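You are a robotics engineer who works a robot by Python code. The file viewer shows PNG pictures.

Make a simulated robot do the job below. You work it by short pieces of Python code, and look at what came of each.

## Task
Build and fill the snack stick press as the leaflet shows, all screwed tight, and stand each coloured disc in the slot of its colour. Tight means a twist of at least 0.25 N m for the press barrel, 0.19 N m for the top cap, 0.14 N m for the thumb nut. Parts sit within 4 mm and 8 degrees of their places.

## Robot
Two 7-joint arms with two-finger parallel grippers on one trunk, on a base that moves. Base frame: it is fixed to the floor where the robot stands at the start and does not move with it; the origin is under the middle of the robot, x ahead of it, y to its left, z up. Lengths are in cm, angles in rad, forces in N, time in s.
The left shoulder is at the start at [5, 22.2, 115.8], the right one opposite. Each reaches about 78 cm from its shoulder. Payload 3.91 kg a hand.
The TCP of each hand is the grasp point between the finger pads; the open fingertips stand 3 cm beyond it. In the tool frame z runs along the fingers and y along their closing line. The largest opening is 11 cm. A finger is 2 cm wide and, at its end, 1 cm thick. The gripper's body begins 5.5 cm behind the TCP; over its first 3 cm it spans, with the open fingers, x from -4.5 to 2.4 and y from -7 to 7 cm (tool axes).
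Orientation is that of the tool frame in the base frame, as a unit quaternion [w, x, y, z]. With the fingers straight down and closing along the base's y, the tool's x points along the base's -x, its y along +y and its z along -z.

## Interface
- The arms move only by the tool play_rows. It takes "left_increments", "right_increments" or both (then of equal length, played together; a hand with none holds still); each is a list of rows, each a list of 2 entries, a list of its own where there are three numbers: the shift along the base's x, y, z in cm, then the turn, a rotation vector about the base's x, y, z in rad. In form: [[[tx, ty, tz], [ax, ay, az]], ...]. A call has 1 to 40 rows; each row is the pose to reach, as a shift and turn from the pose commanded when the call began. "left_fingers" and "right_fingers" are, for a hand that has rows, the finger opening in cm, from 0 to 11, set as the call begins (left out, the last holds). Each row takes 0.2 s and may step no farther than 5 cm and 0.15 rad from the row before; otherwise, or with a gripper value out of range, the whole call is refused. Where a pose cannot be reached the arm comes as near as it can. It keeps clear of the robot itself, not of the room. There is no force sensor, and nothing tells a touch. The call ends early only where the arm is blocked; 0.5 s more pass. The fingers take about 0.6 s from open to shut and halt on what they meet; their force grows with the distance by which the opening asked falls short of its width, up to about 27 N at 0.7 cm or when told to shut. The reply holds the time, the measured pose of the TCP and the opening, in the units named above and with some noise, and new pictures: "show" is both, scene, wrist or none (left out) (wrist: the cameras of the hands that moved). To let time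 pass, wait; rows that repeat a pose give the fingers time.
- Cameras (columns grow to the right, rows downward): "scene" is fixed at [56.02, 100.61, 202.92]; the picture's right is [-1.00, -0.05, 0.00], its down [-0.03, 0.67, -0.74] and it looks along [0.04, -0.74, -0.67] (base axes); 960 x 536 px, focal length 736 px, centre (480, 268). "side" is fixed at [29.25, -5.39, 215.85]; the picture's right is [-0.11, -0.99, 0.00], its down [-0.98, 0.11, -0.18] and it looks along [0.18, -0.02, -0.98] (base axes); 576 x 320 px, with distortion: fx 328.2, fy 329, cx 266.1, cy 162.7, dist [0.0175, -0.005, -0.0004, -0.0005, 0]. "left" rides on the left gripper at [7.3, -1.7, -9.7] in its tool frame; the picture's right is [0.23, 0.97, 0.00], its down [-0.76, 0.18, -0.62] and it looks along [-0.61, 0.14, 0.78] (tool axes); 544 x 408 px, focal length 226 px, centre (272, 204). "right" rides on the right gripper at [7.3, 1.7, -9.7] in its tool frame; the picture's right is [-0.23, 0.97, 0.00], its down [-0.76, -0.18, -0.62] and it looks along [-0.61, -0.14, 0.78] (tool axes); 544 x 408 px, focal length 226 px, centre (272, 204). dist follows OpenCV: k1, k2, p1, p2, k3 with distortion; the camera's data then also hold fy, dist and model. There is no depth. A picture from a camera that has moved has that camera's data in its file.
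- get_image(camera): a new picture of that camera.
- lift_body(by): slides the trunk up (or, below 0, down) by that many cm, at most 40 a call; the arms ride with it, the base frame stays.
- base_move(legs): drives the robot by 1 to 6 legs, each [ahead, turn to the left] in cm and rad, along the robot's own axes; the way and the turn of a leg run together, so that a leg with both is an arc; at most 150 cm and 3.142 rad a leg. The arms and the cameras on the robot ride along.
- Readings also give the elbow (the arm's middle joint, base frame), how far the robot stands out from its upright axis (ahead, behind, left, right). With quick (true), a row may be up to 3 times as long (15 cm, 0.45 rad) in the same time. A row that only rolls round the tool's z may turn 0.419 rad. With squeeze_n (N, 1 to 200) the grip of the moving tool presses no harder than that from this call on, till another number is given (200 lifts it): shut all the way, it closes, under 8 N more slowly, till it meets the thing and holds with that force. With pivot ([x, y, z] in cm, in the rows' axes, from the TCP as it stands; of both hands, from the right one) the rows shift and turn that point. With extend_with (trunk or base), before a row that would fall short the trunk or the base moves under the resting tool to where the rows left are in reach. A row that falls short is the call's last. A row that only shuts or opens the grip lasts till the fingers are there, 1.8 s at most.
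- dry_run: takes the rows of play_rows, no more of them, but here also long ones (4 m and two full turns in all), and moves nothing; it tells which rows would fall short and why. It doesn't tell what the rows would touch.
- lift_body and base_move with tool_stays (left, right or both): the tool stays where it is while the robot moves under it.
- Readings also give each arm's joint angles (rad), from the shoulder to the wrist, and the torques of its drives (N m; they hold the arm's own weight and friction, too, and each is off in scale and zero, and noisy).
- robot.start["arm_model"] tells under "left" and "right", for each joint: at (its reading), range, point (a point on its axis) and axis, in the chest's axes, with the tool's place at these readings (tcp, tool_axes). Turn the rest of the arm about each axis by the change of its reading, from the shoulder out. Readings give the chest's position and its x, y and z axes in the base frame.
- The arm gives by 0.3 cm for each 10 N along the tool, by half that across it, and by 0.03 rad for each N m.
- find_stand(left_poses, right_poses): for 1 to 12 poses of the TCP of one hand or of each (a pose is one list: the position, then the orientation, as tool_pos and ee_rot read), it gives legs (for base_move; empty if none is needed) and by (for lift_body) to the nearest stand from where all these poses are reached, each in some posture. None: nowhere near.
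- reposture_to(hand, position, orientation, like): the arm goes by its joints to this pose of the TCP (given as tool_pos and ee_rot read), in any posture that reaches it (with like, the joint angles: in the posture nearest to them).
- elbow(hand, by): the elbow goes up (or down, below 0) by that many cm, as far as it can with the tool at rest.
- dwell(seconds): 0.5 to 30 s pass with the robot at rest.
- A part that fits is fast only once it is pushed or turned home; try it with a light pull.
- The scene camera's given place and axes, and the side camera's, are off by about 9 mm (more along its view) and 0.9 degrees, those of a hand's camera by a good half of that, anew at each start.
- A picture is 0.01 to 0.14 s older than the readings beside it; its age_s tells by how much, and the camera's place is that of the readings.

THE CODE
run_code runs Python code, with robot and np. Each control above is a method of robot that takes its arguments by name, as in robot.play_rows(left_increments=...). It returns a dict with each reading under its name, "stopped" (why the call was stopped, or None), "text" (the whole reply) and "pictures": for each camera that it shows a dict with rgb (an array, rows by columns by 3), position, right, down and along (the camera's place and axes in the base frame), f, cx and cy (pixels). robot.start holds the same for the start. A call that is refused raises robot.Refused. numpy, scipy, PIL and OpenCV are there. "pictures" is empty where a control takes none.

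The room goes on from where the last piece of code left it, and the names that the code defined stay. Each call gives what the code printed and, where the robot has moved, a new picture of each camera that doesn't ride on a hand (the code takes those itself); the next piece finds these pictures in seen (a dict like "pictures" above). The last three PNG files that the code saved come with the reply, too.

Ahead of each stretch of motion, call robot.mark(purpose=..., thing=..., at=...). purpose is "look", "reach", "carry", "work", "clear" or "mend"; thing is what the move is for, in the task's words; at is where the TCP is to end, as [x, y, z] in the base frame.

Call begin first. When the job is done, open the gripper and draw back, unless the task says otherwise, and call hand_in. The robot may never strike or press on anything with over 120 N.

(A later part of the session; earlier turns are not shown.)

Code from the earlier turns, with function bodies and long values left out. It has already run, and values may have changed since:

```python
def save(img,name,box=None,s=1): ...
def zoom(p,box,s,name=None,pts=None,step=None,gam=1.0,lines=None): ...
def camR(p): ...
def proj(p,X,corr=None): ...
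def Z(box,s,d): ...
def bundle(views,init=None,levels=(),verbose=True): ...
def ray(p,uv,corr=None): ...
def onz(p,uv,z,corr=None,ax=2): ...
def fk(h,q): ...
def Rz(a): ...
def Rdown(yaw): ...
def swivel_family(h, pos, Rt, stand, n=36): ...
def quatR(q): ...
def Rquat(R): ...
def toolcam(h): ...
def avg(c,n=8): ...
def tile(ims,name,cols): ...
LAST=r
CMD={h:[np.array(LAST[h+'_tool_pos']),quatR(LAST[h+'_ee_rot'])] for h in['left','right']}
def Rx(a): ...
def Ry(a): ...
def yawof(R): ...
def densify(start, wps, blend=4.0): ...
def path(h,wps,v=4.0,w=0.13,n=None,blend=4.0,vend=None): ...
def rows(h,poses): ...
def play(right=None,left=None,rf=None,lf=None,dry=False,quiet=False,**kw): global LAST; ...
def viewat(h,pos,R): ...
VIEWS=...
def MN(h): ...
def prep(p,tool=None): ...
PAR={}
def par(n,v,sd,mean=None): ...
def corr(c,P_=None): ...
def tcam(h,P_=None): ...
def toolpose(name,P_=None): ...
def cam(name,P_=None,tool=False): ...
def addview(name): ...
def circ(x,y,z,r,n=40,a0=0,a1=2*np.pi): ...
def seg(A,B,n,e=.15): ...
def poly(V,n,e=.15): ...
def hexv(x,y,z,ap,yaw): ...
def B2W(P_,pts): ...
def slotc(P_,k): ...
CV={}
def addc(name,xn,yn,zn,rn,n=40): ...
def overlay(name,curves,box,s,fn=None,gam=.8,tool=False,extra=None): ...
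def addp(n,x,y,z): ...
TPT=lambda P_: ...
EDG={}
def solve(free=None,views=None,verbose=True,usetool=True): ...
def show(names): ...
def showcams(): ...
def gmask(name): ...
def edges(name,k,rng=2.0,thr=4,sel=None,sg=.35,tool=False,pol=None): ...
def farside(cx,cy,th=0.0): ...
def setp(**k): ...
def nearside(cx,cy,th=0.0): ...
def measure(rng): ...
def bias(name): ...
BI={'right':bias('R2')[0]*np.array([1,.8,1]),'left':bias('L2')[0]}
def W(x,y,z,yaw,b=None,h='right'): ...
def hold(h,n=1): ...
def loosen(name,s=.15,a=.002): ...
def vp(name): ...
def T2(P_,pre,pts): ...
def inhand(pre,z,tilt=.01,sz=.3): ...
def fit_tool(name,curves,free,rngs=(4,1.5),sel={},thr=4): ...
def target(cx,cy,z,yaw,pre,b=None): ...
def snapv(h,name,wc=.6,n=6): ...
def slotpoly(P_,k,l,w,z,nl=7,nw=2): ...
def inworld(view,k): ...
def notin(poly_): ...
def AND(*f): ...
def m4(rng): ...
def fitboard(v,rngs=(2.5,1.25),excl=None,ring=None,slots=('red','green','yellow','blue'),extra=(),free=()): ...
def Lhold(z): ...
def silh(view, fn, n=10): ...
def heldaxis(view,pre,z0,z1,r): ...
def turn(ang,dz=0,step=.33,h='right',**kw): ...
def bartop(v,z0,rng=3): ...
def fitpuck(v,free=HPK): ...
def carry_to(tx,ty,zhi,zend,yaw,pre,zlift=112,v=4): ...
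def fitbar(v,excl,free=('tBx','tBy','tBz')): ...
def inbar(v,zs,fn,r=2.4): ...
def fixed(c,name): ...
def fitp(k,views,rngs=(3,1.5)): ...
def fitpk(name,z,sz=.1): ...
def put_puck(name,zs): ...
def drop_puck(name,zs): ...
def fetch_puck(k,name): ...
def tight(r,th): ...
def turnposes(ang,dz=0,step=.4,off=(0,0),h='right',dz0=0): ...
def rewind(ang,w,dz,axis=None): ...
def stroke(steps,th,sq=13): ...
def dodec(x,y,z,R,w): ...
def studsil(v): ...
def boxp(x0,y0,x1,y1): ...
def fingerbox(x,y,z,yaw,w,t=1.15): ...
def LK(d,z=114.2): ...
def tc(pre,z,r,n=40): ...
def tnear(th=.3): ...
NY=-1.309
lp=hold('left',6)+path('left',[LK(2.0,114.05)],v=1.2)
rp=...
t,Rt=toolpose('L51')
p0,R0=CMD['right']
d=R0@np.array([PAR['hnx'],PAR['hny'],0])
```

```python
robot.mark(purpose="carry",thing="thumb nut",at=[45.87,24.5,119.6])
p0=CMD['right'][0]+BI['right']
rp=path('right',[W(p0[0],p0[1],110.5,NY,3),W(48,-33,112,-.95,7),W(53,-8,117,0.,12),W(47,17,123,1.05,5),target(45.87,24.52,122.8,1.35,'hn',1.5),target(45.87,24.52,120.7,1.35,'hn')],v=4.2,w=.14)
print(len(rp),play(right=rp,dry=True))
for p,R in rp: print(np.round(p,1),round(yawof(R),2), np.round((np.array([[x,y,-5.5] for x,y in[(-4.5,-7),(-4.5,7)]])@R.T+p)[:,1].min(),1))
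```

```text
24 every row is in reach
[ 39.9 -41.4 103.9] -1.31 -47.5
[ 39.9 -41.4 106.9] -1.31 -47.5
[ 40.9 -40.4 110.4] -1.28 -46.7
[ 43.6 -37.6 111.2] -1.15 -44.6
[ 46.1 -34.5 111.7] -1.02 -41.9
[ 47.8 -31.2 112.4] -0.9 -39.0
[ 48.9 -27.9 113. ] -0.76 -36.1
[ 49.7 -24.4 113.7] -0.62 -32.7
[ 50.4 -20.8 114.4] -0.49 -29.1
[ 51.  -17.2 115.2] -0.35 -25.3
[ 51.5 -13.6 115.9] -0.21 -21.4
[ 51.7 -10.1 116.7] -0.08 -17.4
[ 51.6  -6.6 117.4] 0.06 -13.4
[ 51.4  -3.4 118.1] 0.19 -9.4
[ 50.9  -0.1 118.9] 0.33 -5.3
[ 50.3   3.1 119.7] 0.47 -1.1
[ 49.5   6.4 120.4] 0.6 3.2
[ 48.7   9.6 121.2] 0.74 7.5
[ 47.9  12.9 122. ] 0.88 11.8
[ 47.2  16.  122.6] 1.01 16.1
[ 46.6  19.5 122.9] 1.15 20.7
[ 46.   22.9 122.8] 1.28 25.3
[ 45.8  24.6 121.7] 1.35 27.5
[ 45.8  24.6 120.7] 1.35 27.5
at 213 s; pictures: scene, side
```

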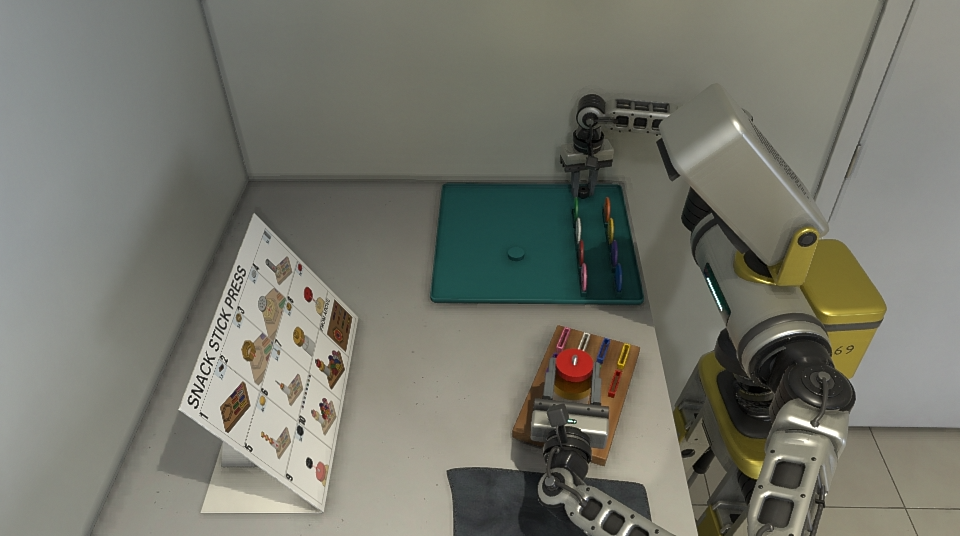

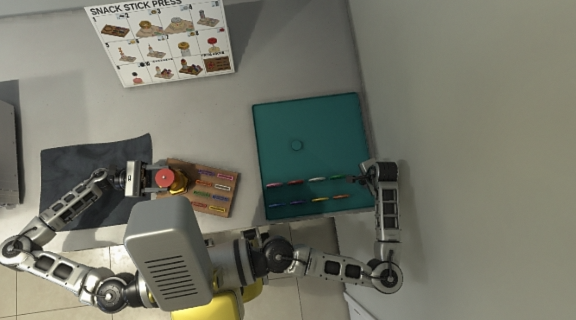

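```python
r=play(right=rp)
snapv('right','R53'); snapv('left','L53')
fit_tool('R53',['hnh','hnb','hnc'],['hnx','hny','hnz','hnw'],rngs=(2.5,1.25),sel={'hnb':tnear(.5)})
for k in('hnh','hnb','hnc'): CV[k+'53']=inworld('R53',k)
overlay('R53',['hnh53','hnb53','knT','capT','board'],(120,0,440,280),3.5,'a.png')
overlay('L53',['stT','capT','knT','knB','hnb53','hnc53'],(200,50,365,255),5,'b.png',gam=.7)
```

```text
r t218.0 n 24 cmd [ 45.77  24.62 120.7 ] yaw 1.350 err [ 0.04 -0.02 -0.04] mrad [5. 4. 1.] w 2.81
   q [1.957, 0.045, -1.4, 1.552, -1.182, 1.751, -2.794] tau [11.35, 1.75, 5.57, -2.01, -0.06, 0.0, 0.04] elb [47.59, -3.76, 133.68] chestz 122.12
n 50 rms 0.73
hnx=0.007±0.019, hny=-0.086±0.007, hnz=1.751±0.034, hnw=0.280±0.029
at 218 s; pictures: scene, side, a.png, b.png
```

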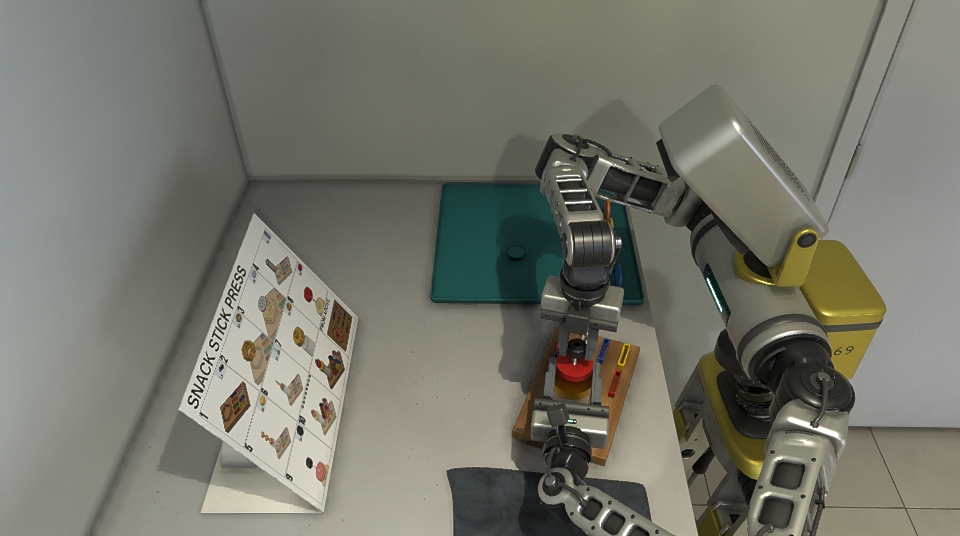

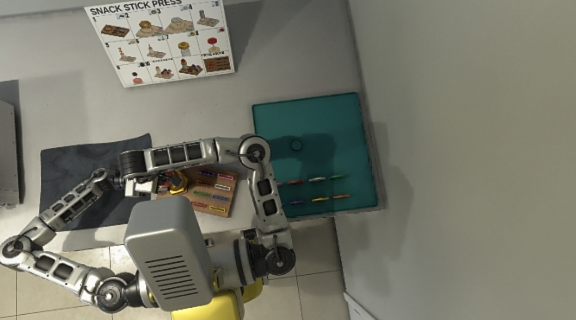

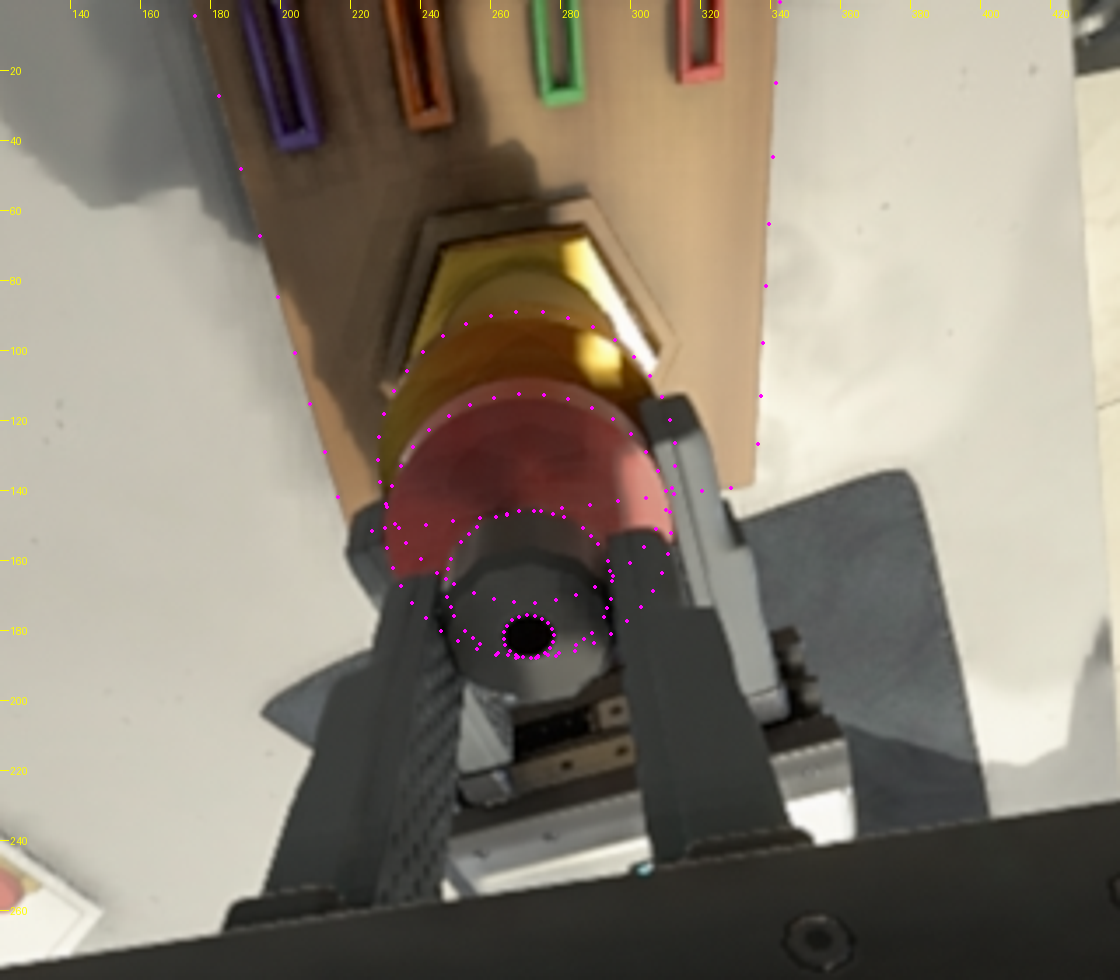

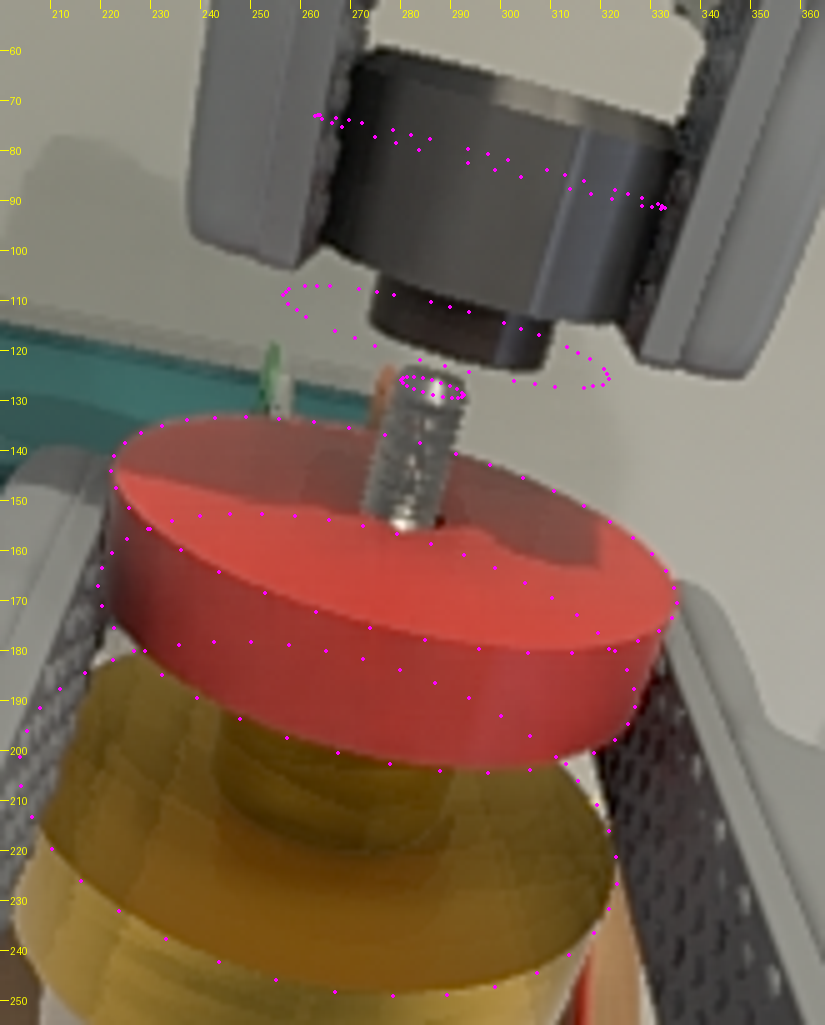

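```python
par('hnz',1.25,.3); par('hnx',.3,.3); par('hny',-.02,.1); par('nutR',1.53,.08); par('nh',1.58,.1); par('nhr',.41,.03); par('ncr',.85,.1); par('nchh',2.08,.15); par('hna',0,.01); par('hnb',0,.01)
CV['hncol']=tc('hn',lambda P_:-P_['nchh'],'ncr',24); CV['hncol53']=inworld('R53','hncol')
CV['colsil53']=silh('L53',lambda P_: heldaxis('R53','hn',-P_['nh']-.2,-P_['nchh']+.05,'ncr')(P_),4)
CV['stsilL53']=silh('L53',lambda P_:(np.array([P_['stx'],P_['sty'],115.6]),np.array([P_['stx'],P_['sty'],P_['stz']-.1]),P_['str']),6)
CV['hnt']=lambda P_: T2(P_,'hn',poly(dodec(0,0,0,P_['nutR']-P_['nch'],P_['hnw']),3,.25)); CV['hnt53']=inworld('R53','hnt')
loosen('R53',.1,.002); loosen('L53',.1,.002)
tile([overlay('R53',['hnh53','hnb53','hnc53','knT'],(220,100,320,215),7,gam=.6),overlay('L53',['stT','hnb53','hnc53','hncol53','colsil53'],(240,50,355,165),7,gam=.7)],'a.png',2)
```

```text
at 218 s; pictures: a.png
```

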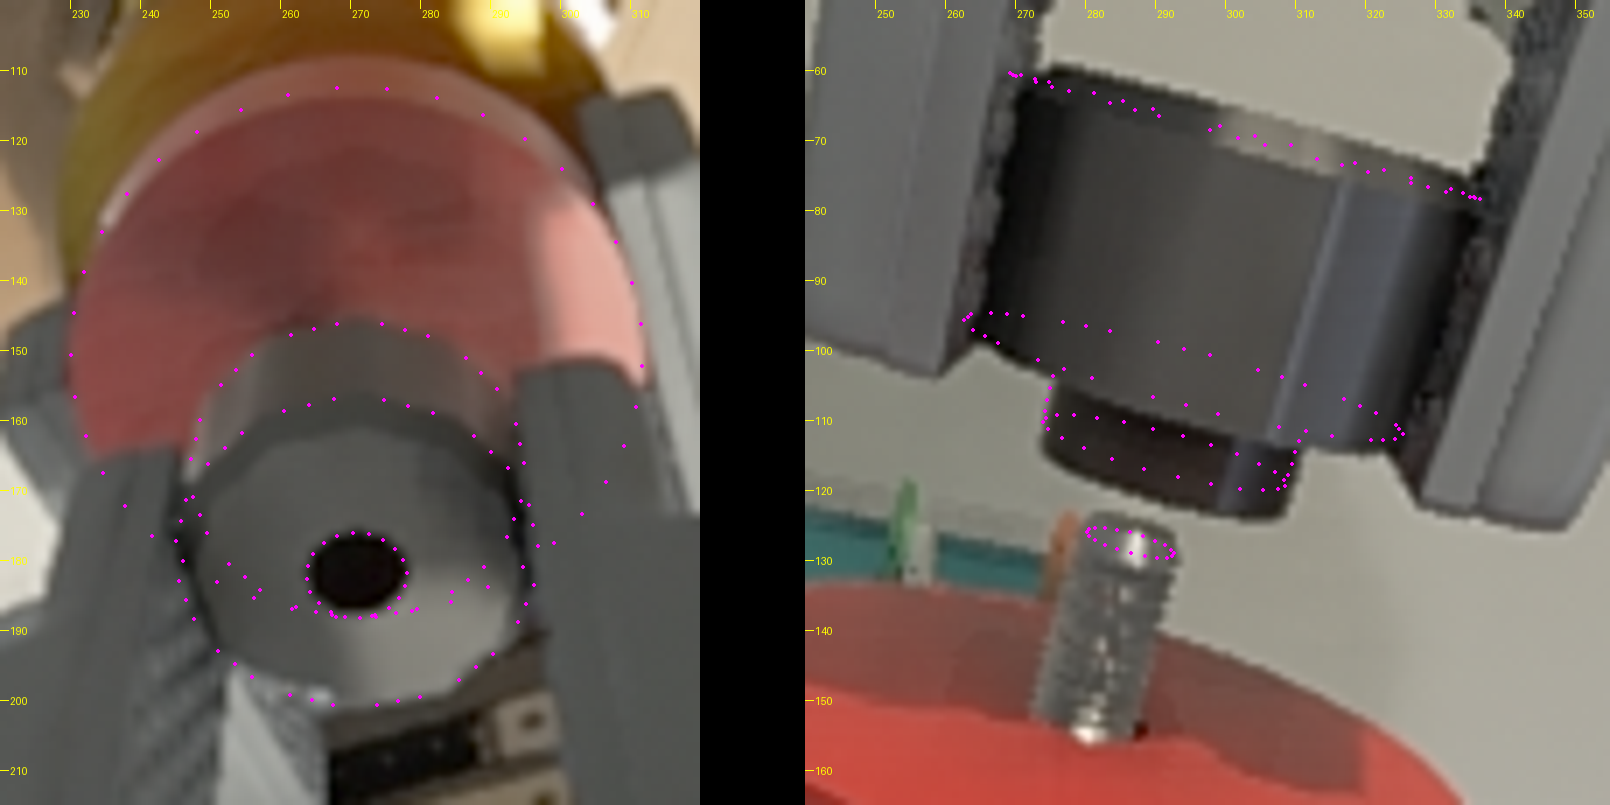

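```python
par('stx',45.87,.06);par('sty',24.52,.06);par('stz',116.82,.1);par('kx2',45.874,.04);par('ky2',24.53,.04);par('kz2',115.47,.03); par('kth',1.2,.01)
CV['knH']=lambda P_: circ(P_['kx2'],P_['ky2'],P_['kz2'],P_['khr'],20)
# the stud is tied to the knob's centre along the left camera's view
CV['stsilL53']=silh('L53',lambda P_:(np.array([P_['stx'],P_['ky2'],115.6]),np.array([P_['stx'],P_['ky2'],P_['stz']-.15]),P_['str']),6)
CV['stT2']=lambda P_: circ(P_['stx'],P_['ky2'],P_['stz'],P_['str2'],20)
PAR['nchh']=2.2; PAR['nh']=1.62
fr=['stx','stz','kx2','ky2','kz2','hnx','hny','hnz','hna','hnb','hnw','nutR','nh','nhr','ncr','nchh','nch']+vp('R53')+vp('L53')
for rng in(2.5,1.25,1.25):
    v='R53'
    for k in('red','green','orange','purple'): edges(v,'so_'+k,rng=min(rng,1.75),thr=6); edges(v,'si_'+k,rng=1.25,thr=6)
    edges(v,'board',rng=rng,thr=8,sg=.6,sel=notin(boxp(215,100,332,300)))
    edges(v,'knT',rng=rng,thr=4,sel=AND(nearside('kx2','ky2',-.2),notin(boxp(300,110,340,170)))); edges(v,'knB',rng=rng,thr=4,sel=nearside('kx2','ky2',.6)); edges(v,'capT',rng=rng,thr=5,sel=nearside('kx2','ky2',.5))
    edges(v,'hnh53',rng=1.5,thr=5); edges(v,'hnb53',rng=1.5,thr=3,sel=nearside('kx2','ky2',.5)); edges(v,'hnc53',rng=1.5,thr=3,sel=nearside('kx2','ky2',.5))
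    v='L53'
    edges(v,'knT',rng=rng,thr=6,sel=notin(boxp(270,120,298,160))); edges(v,'knB',rng=rng,thr=6,sel=nearside('stx','sty',.3)); edges(v,'capT',rng=rng,thr=5,sel=nearside('stx','sty',.3)); edges(v,'stsilL53',rng=1.5,thr=5); edges(v,'stT2',rng=2,thr=4,sel=farside('stx','sty',.5))
    edges(v,'colsil53',rng=rng,thr=6); edges(v,'hncol53',rng=rng,thr=6,sel=nearside('kx2','ky2',.2)); edges(v,'hnb53',rng=rng,thr=5,sel=nearside('kx2','ky2',.25)); edges(v,'hnt53',rng=rng,thr=6,sel=nearside('kx2','ky2',.3))
    solve(free=fr,views=['R53','L53'],verbose=rng<2)
show(fr[:17]); print(bias('R53'),bias('L53'))
A,B,_=heldaxis('R53','hn',0,-PAR['nchh'],'ncr')(PAR); print('nut top',A,'bottom',B,'offset to stud',B-[PAR['stx'],PAR['ky2'],PAR['stz']])
tile([overlay('R53',['hnh53','hnb53','hnc53','knT','knB'],(220,100,320,215),7,gam=.6),overlay('L53',['stT2','stsilL53','hnb53','hnt53','hncol53','colsil53','knH'],(240,50,355,165),7,gam=.7)],'a.png',2)
```

```text
R53/si_green:0.5 R53/so_orange:1.6 R53/si_orange:1.7 R53/so_purple:0.7 R53/si_purple:1.2 R53/board:0.8 R53/knT:1.0 R53/knB:0.7 R53/capT:0.5 R53/hnh53:0.2 R53/hnb53:0.7 R53/hnc53:0.5 R53/so_red:0.1 R53/si_red:0.5 R53/so_green:0.3 L53/knT:0.5 L53/knB:0.5 L53/capT:0.4 L53/stsilL53:1.2 L53/stT2:2.2 L53/colsil53:0.3 L53/hncol53:0.4 L53/hnb53:0.7 L53/hnt53:0.4
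R53/si_green:0.5 R53/so_orange:1.6 R53/si_orange:1.9 R53/so_purple:0.7 R53/si_purple:1.2 R53/board:0.8 R53/knT:1.0 R53/knB:0.7 R53/capT:0.5 R53/hnh53:0.2 R53/hnb53:0.7 R53/hnc53:0.5 R53/so_red:0.1 R53/si_red:0.5 R53/so_green:0.4 L53/knT:0.5 L53/knB:0.6 L53/capT:0.5 L53/stsilL53:1.1 L53/stT2:2.2 L53/colsil53:0.3 L53/hncol53:0.4 L53/hnb53:0.8 L53/hnt53:0.5
stx=45.885±0.013, stz=116.860±0.017, kx2=45.843±0.012, ky2=24.501±0.011, kz2=115.467±0.013, hnx=0.277±0.024, hny=-0.016±0.008, hnz=1.328±0.037, hna=0.005±0.003, hnb=0.008±0.007, hnw=0.273±0.030, nutR=1.519±0.013, nh=1.604±0.009, nhr=0.409±0.005, ncr=0.881±0.006, nchh=2.199±0.011, nch=0.211±0.026
(array([-0.03, -0.08, -0.02]), array([0., 0., 0.])) (array([0.06, 0.1 , 0.07]), array([0., 0., 0.]))
nut top [ 45.69  24.27 119.35] bottom [ 45.7   24.26 117.16] offset to stud [-0.19 -0.24  0.3 ]
at 218 s; pictures: a.png
```

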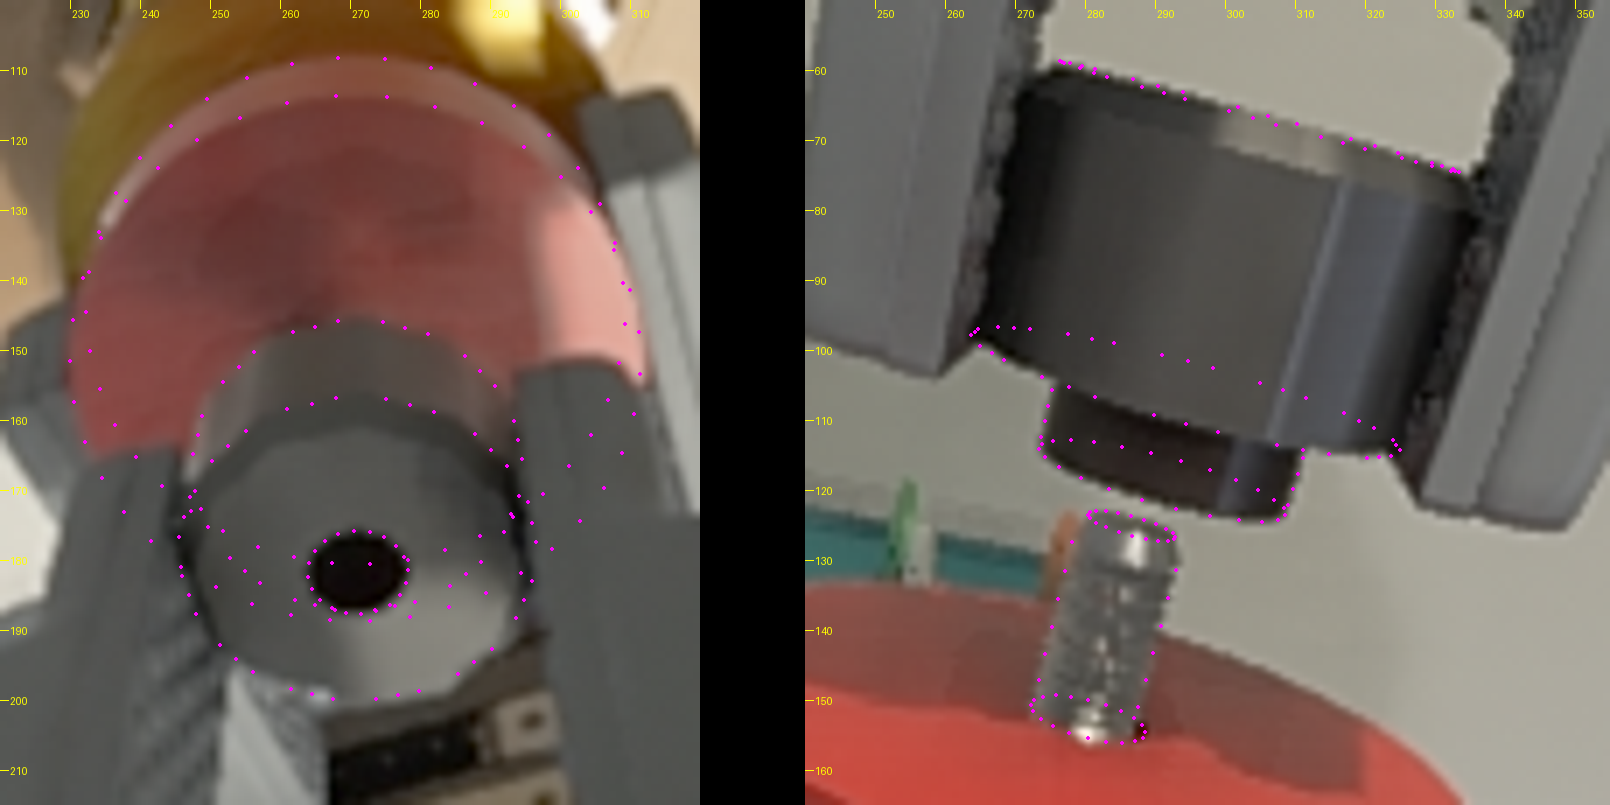

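```python
p0,R0=CMD['right']; p0=p0.copy(); d=np.array([.18,.24,0])
r=play(right=[(p0+d*.8,R0),(p0+d+[0,0,-.08],R0),(p0+d+[0,0,-.33],R0),(p0+d+[0,0,-.6],R0)])
print(r['left_joint torques'])
snapv('right','R54',n=4); snapv('left','L54',n=4)
tile([zoom(VIEWS['R54'],(220,100,320,215),7,gam=.6),zoom(VIEWS['L54'],(235,60,350,175),7,gam=.7)],'a.png',2)
```

```text
r t219.1 n 4 cmd [ 45.95  24.86 120.1 ] yaw 1.350 err [ 0.   -0.01  0.06] mrad [ 2.  1. -2.] w 2.81
   q [1.946, 0.038, -1.408, 1.546, -1.194, 1.742, -2.798] tau [11.37, 2.77, 5.5, -1.66, -0.13, -0.07, 0.02] elb [47.55, -3.36, 133.36] chestz 122.12
[8.46, -0.14, 5.97, 2.15, 0.7, 0.51, -0.13]
at 219 s; pictures: scene, side, a.png
```

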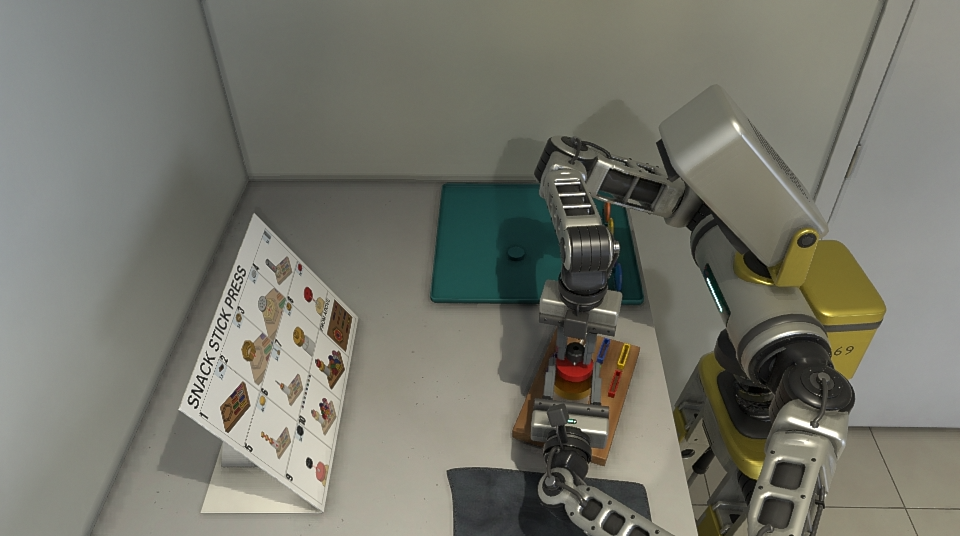

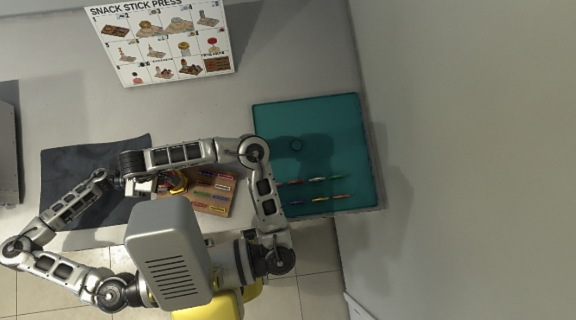

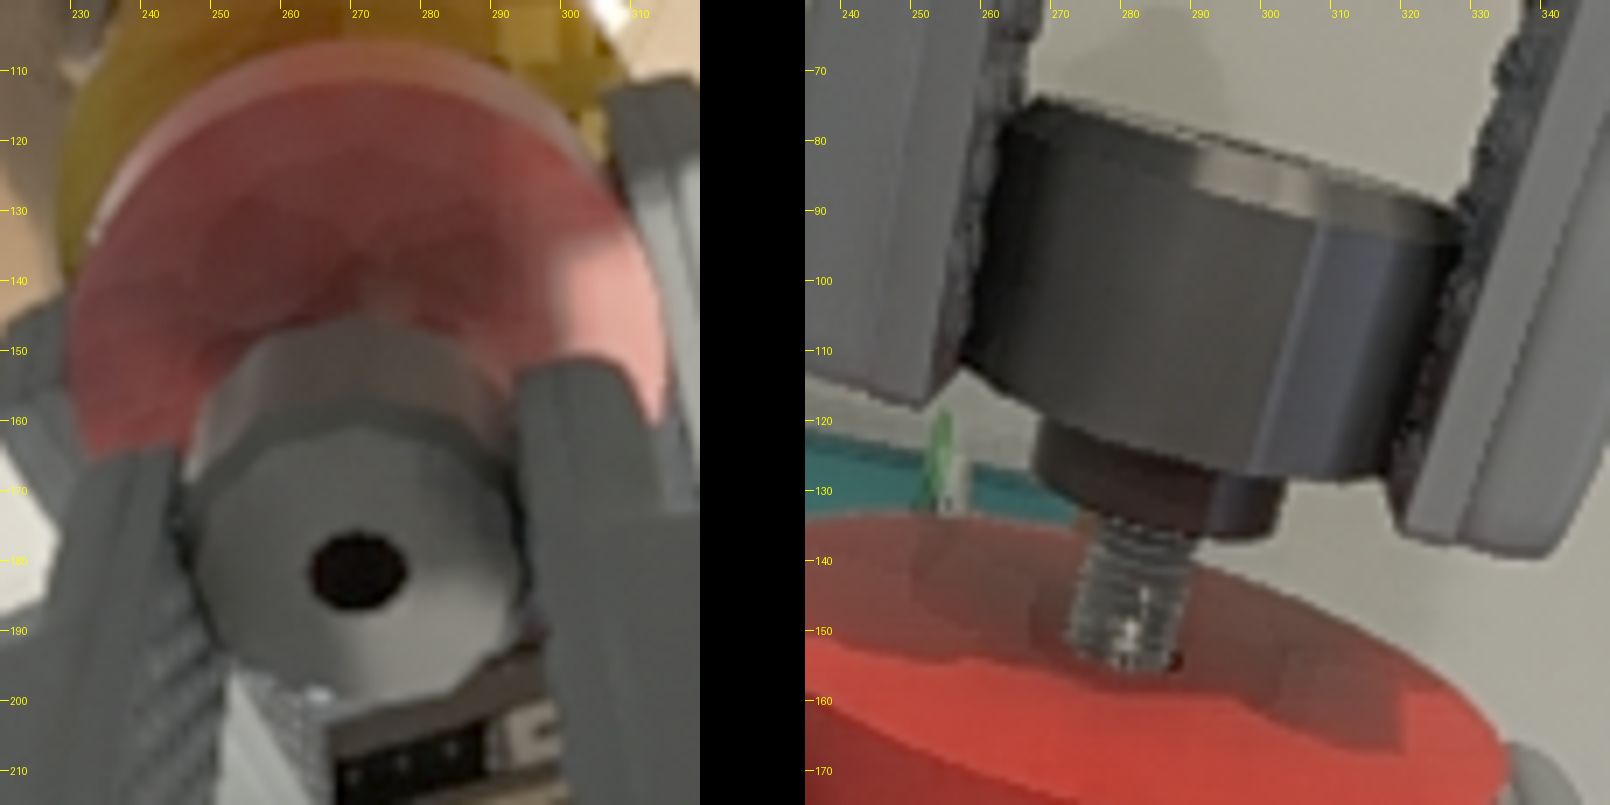

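```python
for dz in(.45,.25,.2):
    p0,R0=CMD['right']; p0=p0.copy()
    r=play(right=[(p0+[0,0,-dz*.6],R0),(p0+[0,0,-dz],R0)] if dz>.3 else [(p0+[0,0,-dz],R0)])
    if r['right_joint torques'][0]<10.2: break
snapv('left','L55',n=4)
# the nut as seen from the left camera alone
par('nx',45.87,.05);par('ny',24.50,.03);par('nb',116.1,.4)
CV['colW']=lambda P_: circ(P_['nx'],P_['ny'],P_['nb'],P_['ncr'],24)
CV['nutTW']=lambda P_: circ(P_['nx'],P_['ny'],P_['nb']+P_['nchh'],P_['nutR']*.985-P_['nch'],24)
CV['nutBW']=lambda P_: circ(P_['nx'],P_['ny'],P_['nb']+P_['nchh']-P_['nh'],P_['nutR']*.985,24)
def nutgap(v,g0,pic=None):
    for i in range(6): PAR[f'{v}_{i}']=0
    VIEWS[v]['T']=toolpose('L53'); loosen(v,.05,.001); PAR['nb']=PAR['kz2']+g0
    for rng in(3,1.25):
        edges(v,'knT',rng=min(rng,2),thr=6,sel=nearside('kx2','ky2',-.1)); edges(v,'knB',rng=min(rng,2),thr=6,sel=nearside('stx','sty',.3)); edges(v,'capT',rng=min(rng,2),thr=5,sel=nearside('stx','sty',.3))
        edges(v,'colW',rng=rng,thr=6,sel=nearside('kx2','ky2',.3)); edges(v,'nutTW',rng=rng,thr=6,sel=farside('kx2','ky2',.5))
        solve(free=['nx','nb']+vp(v),views=[v],verbose=False)
    print(v,'gap %.3f'%(PAR['nb']-PAR['kz2']),'x %.2f'%PAR['nx'],{k:len(e[0]) for k,e in EDG[v].items()})
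    return overlay(v,['colW','nutTW','nutBW','knT'],(225,70,345,190),6,pic,gam=.7)
nutgap('L55',CMD['right'][0][2]-120.1+1.09,'a.png')
```

```text
r t219.9 n 2 cmd [ 45.95  24.86 119.65] yaw 1.350 err [-0.09  0.02 -0.08] mrad [ 2.  1. -2.] w 2.81
   q [1.939, 0.04, -1.414, 1.555, -1.199, 1.735, -2.794] tau [11.52, 2.78, 5.39, -1.89, -0.15, -0.06, 0.02] elb [48.0, -3.47, 133.2] chestz 122.12
r t220.4 n 1 cmd [ 45.95  24.86 119.4 ] yaw 1.350 err [ 0.   -0.04  0.08] mrad [ 2.  1. -2.] w 2.81
   q [1.934, 0.045, -1.417, 1.564, -1.203, 1.73, -2.791] tau [11.54, 2.79, 5.73, -1.59, -0.21, -0.04, 0.03] elb [47.85, -3.76, 132.95] chestz 122.12
r t220.9 n 1 cmd [ 45.95  24.86 119.2 ] yaw 1.350 err [-0.01 -0.03  0.24] mrad [ 4.  1. -2.] w 2.81
   q [1.932, 0.045, -1.417, 1.564, -1.204, 1.73, -2.791] tau [9.68, 1.66, 4.15, -1.19, -0.19, -0.14, 0.04] elb [47.85, -3.76, 132.95] chestz 122.13
L55 gap 0.191 x 45.85 {'knT': 10, 'knB': 11, 'capT': 11, 'colW': 4, 'nutTW': 7}
at 221 s; pictures: scene, side, a.png
```

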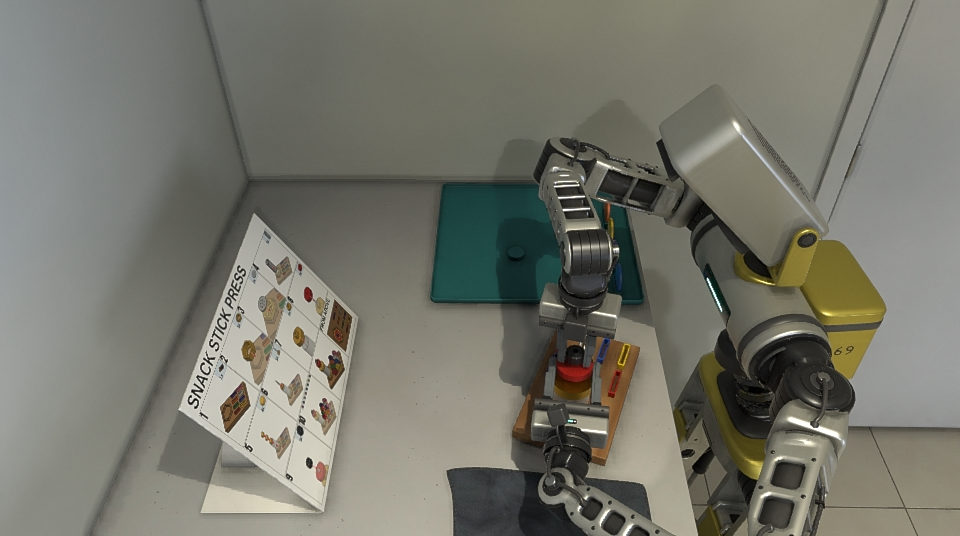

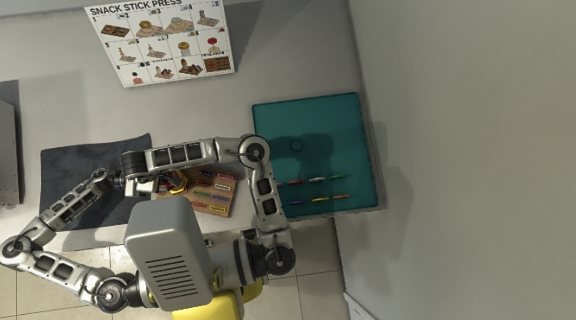

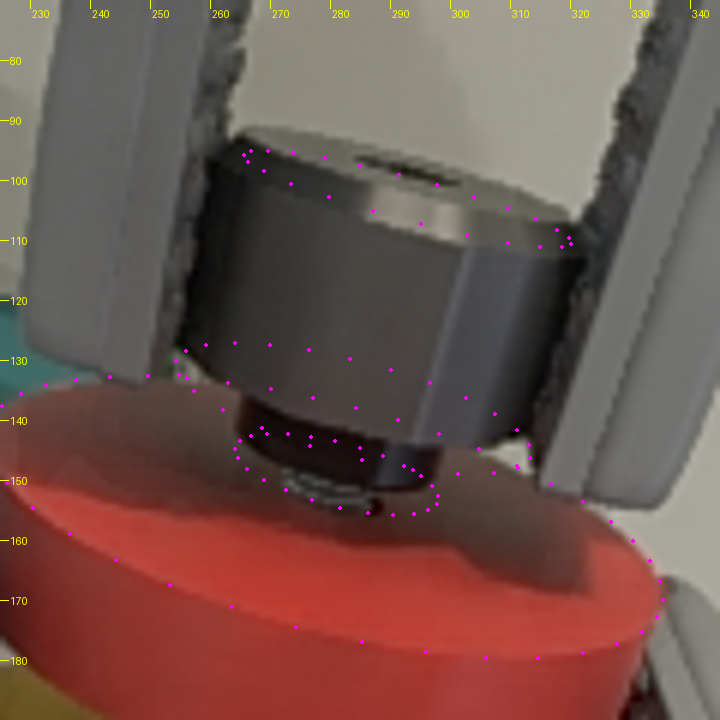

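```python
nutgap('L55',.38,'a.png')
robot.mark(purpose="work",thing="thumb nut",at=[45.87,24.5,119.0])
off=(PAR['hnx'],PAR['hny'])
ps=turnposes(3.0,-.05,step=.3,off=off)
print(play(right=turnposes(6.0,-.1,step=.3,off=off),dry=True))
r=play(right=ps,quick=True)
print(r['left_joint torques'],r['left_tool_pos'])
snapv('left','L56',n=4); nutgap('L56',.33,'b.png')
```

```text
L55 gap 0.371 x 45.89 {'knT': 10, 'knB': 11, 'capT': 11, 'colW': 9, 'nutTW': 7}
every row is in reach
r t223.4 n 10 cmd [ 45.9   24.31 119.15] yaw -1.650 err [-0.01 -0.1   0.13] mrad [ 2.  4. -6.] w 2.81
   q [2.302, 0.042, -1.82, 1.585, -0.829, 1.405, 0.019] tau [10.06, 3.42, 3.4, -2.87, -0.19, -0.22, 0.04] elb [42.53, -4.29, 141.71] chestz 122.16
[8.71, -0.38, 6.02, 2.4, 0.6, 0.59, -0.04] [46.06, 26.49, 113.85]
L56 gap 0.319 x 45.92 {'knT': 10, 'knB': 11, 'capT': 11, 'colW': 9, 'nutTW': 7}
at 223 s; pictures: scene, side, a.png, b.png
```

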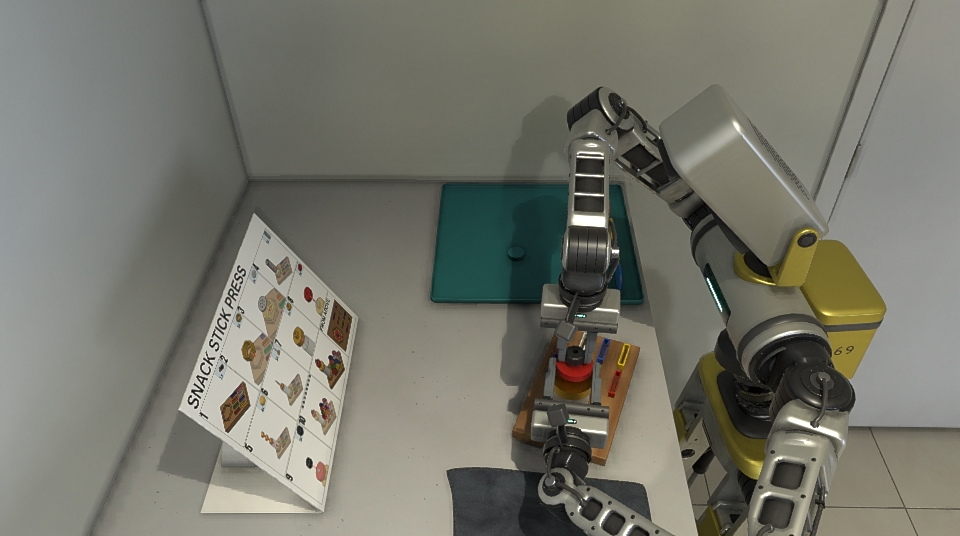

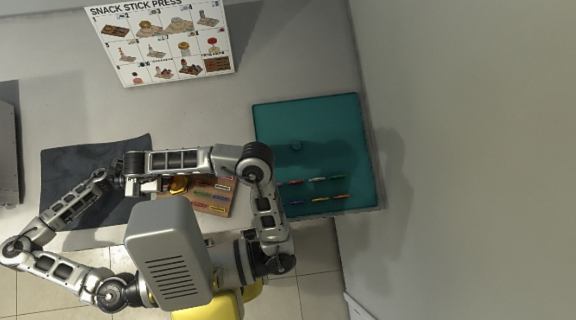

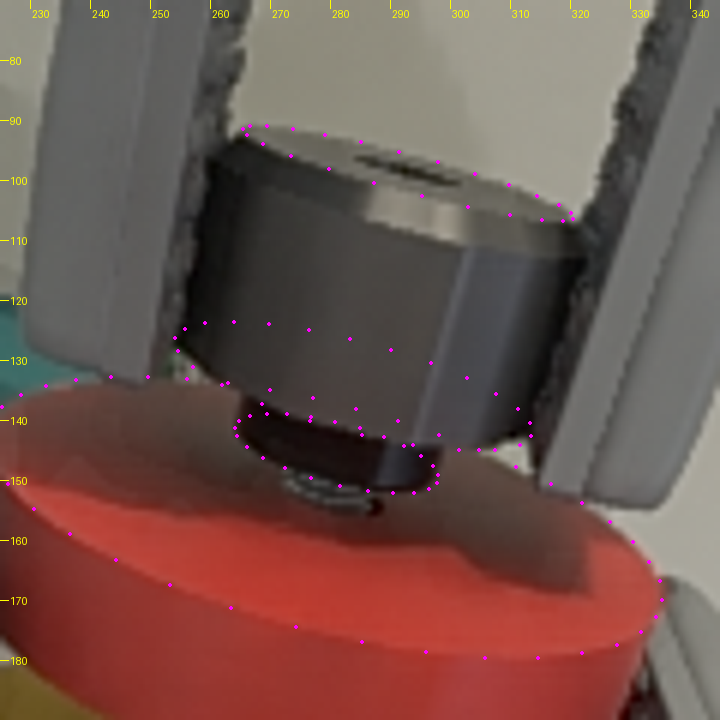

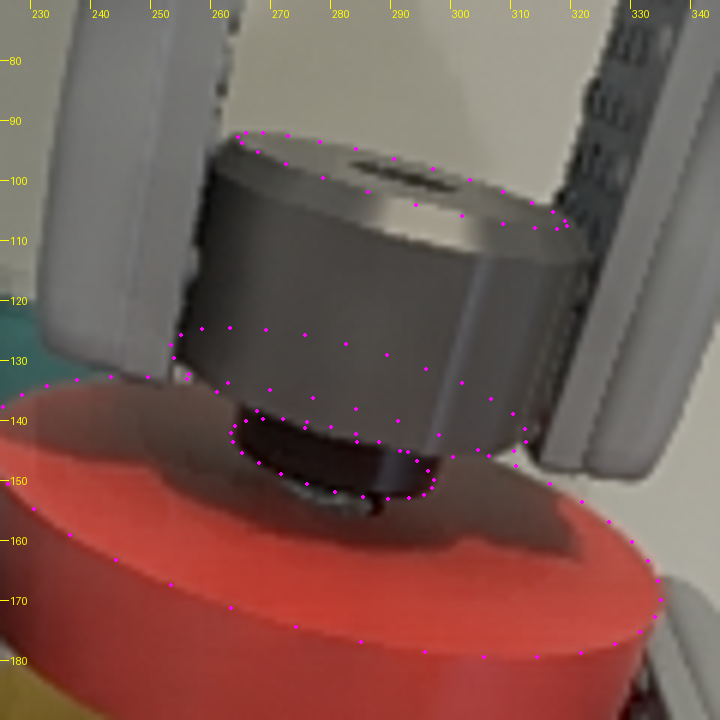

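```python
r=play(right=turnposes(2.76,-.05,step=.31,off=off),quick=True)
snapv('left','L57',n=4); nutgap('L57',.27,'a.png')
p0,Rg=CMD['right']; ax=(p0+Rg@np.array([off[0],off[1],0]))[:2]; print(ax)
r=rewind(5.76,4.1,.12,axis=ax)
print(CMD['right'][0],yawof(CMD['right'][1]),r['right_joint angles'],r['right_gripper_width'])
snapv('left','L58',n=4); snapv('right','R58',n=4); nutgap('L58',.26,'b.png')
par('hnx',0,.3);par('hny',0,.3);par('hnz',1.45,.03)
fit_tool('R58',['hnh','hnb','hnc'],['hnx','hny','hnz','hnw'],rngs=(2.5,1.25),sel={'hnb':tnear(.5)},thr=3)
overlay('R58',['hnh','hnb','hnc'],(222,125,322,225),7,'c.png',tool=True,gam=.6)
```

```text
r t225.5 n 9 cmd [ 45.8   24.84 119.1 ] yaw 1.873 err [-0.02  0.01  0.19] mrad [4. 5. 1.] w 2.81
   q [2.618, -0.12, -2.173, 1.564, -0.382, 1.197, 2.463] tau [8.56, 5.42, 1.06, -4.24, -0.44, -0.11, 0.04] elb [35.06, -0.45, 146.96] chestz 122.13
L57 gap 0.263 x 45.93 {'knT': 10, 'knB': 11, 'capT': 11, 'colW': 9, 'nutTW': 6}
[45.9  24.58]
[ 45.9   24.58 119.22] 1.35 [1.855, 0.037, -1.337, 1.573, -1.278, 1.803, -2.768] 4.13
L58 gap 0.300 x 45.92 {'knT': 10, 'knB': 11, 'capT': 11, 'colW': 9, 'nutTW': 7}
n 67 rms 0.97
hnx=-0.038±0.013, hny=0.065±0.005, hnz=1.360±0.021, hnw=0.278±0.024
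at 230 s; pictures: scene, side, a.png, b.png, c.png
```

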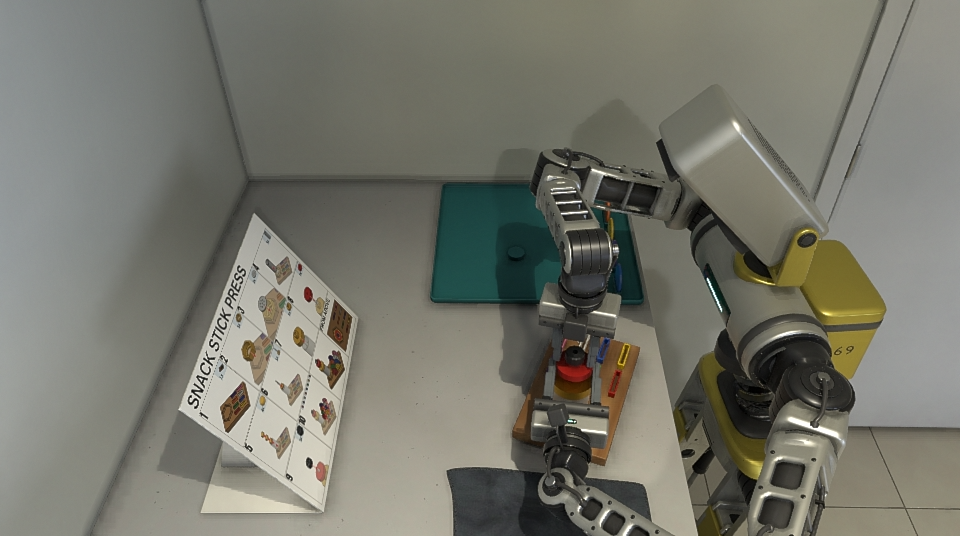

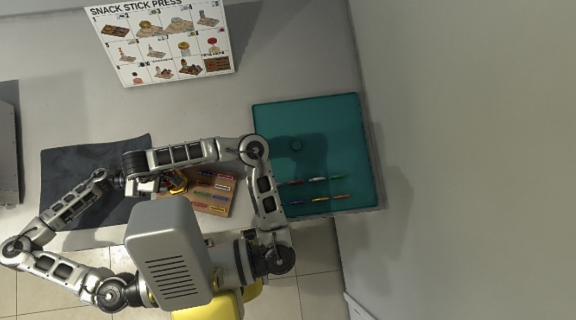

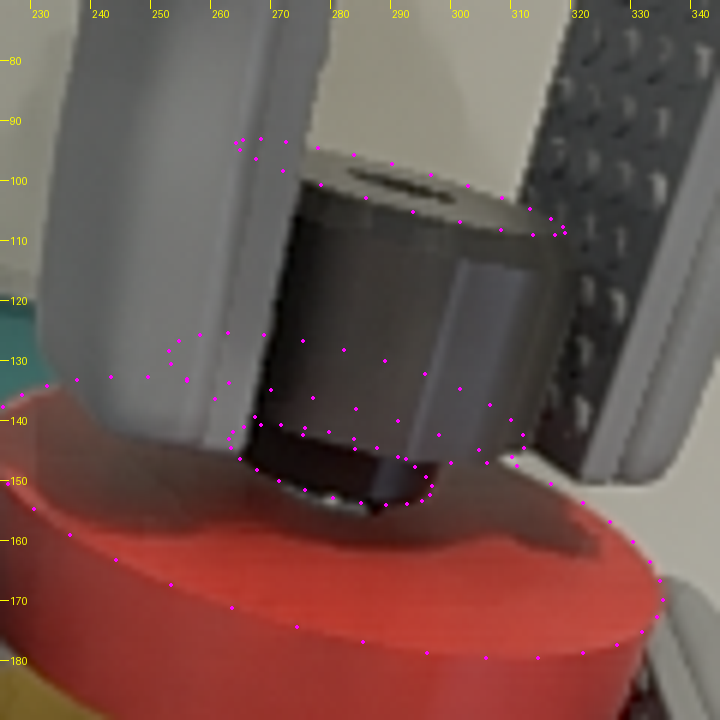

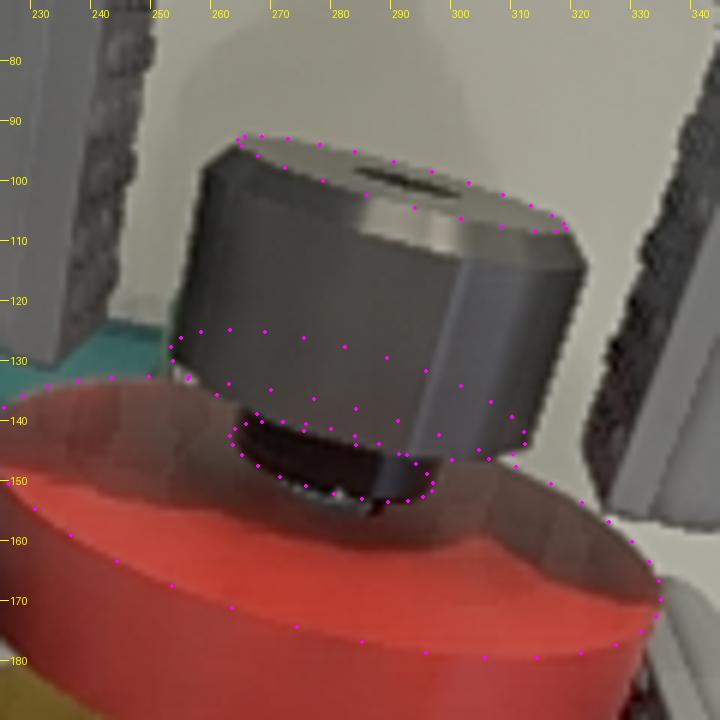

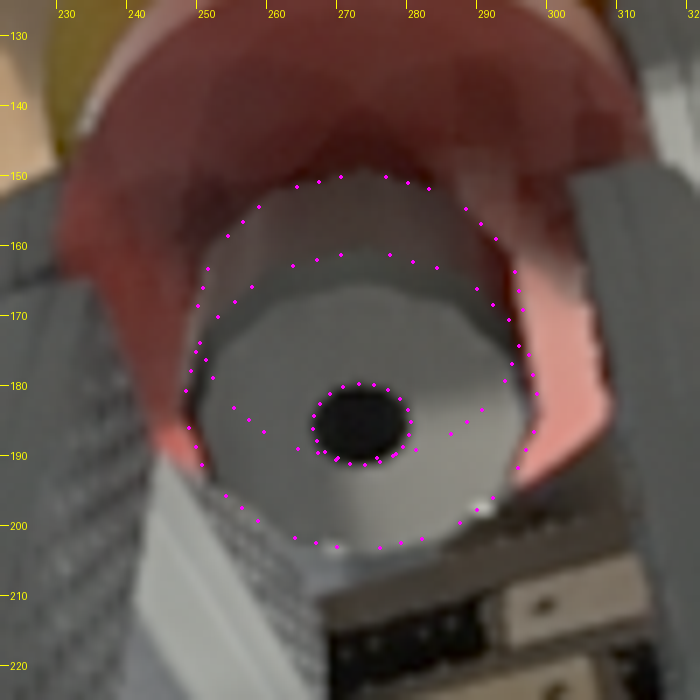

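```python
def nstroke(steps,th=.16,d=(0,0,0),w=2.35):
    p0,Rg=CMD['right']; play(right=[(p0+np.array(d),Rg)],rf=w,quiet=True); tot=0
    for a,dz in steps:
        r=turn(a,dz,step=.41); tot+=a
        if abs(r['right_joint torques'][6])>th: print('TIGHTENING'); break
    print(tot); return r
r=nstroke([(1.2,-.13),(4.56,-.09)],d=(-.03,.025,0))
snapv('left','L59',n=4); nutgap('L59',.15,'a.png')
```

```text
r t231.9 n 3 cmd [ 45.87  24.61 119.09] yaw 0.150 err [-0.14  0.    0.12] mrad [-2. -4. -4.] w 2.85
   q [1.957, 0.052, -1.449, 1.576, -1.185, 1.703, -1.59] tau [10.57, 2.29, 3.91, -1.36, -0.05, -0.15, 0.05] elb [47.47, -3.84, 134.03] chestz 122.34
r t234.7 n 12 cmd [ 45.87  24.61 119.  ] yaw 1.873 err [-0.03 -0.15  0.1 ] mrad [ 2.  3. -3.] w 2.85
   q [2.592, -0.094, -2.143, 1.576, -0.436, 1.206, 2.501] tau [8.42, 5.35, 1.69, -3.71, -0.29, -0.17, 0.05] elb [36.03, -1.2, 146.92] chestz 122.14
5.76
L59 gap 0.180 x 45.92 {'knT': 10, 'knB': 11, 'capT': 11, 'colW': 9, 'nutTW': 7}
at 235 s; pictures: scene, side, a.png
```

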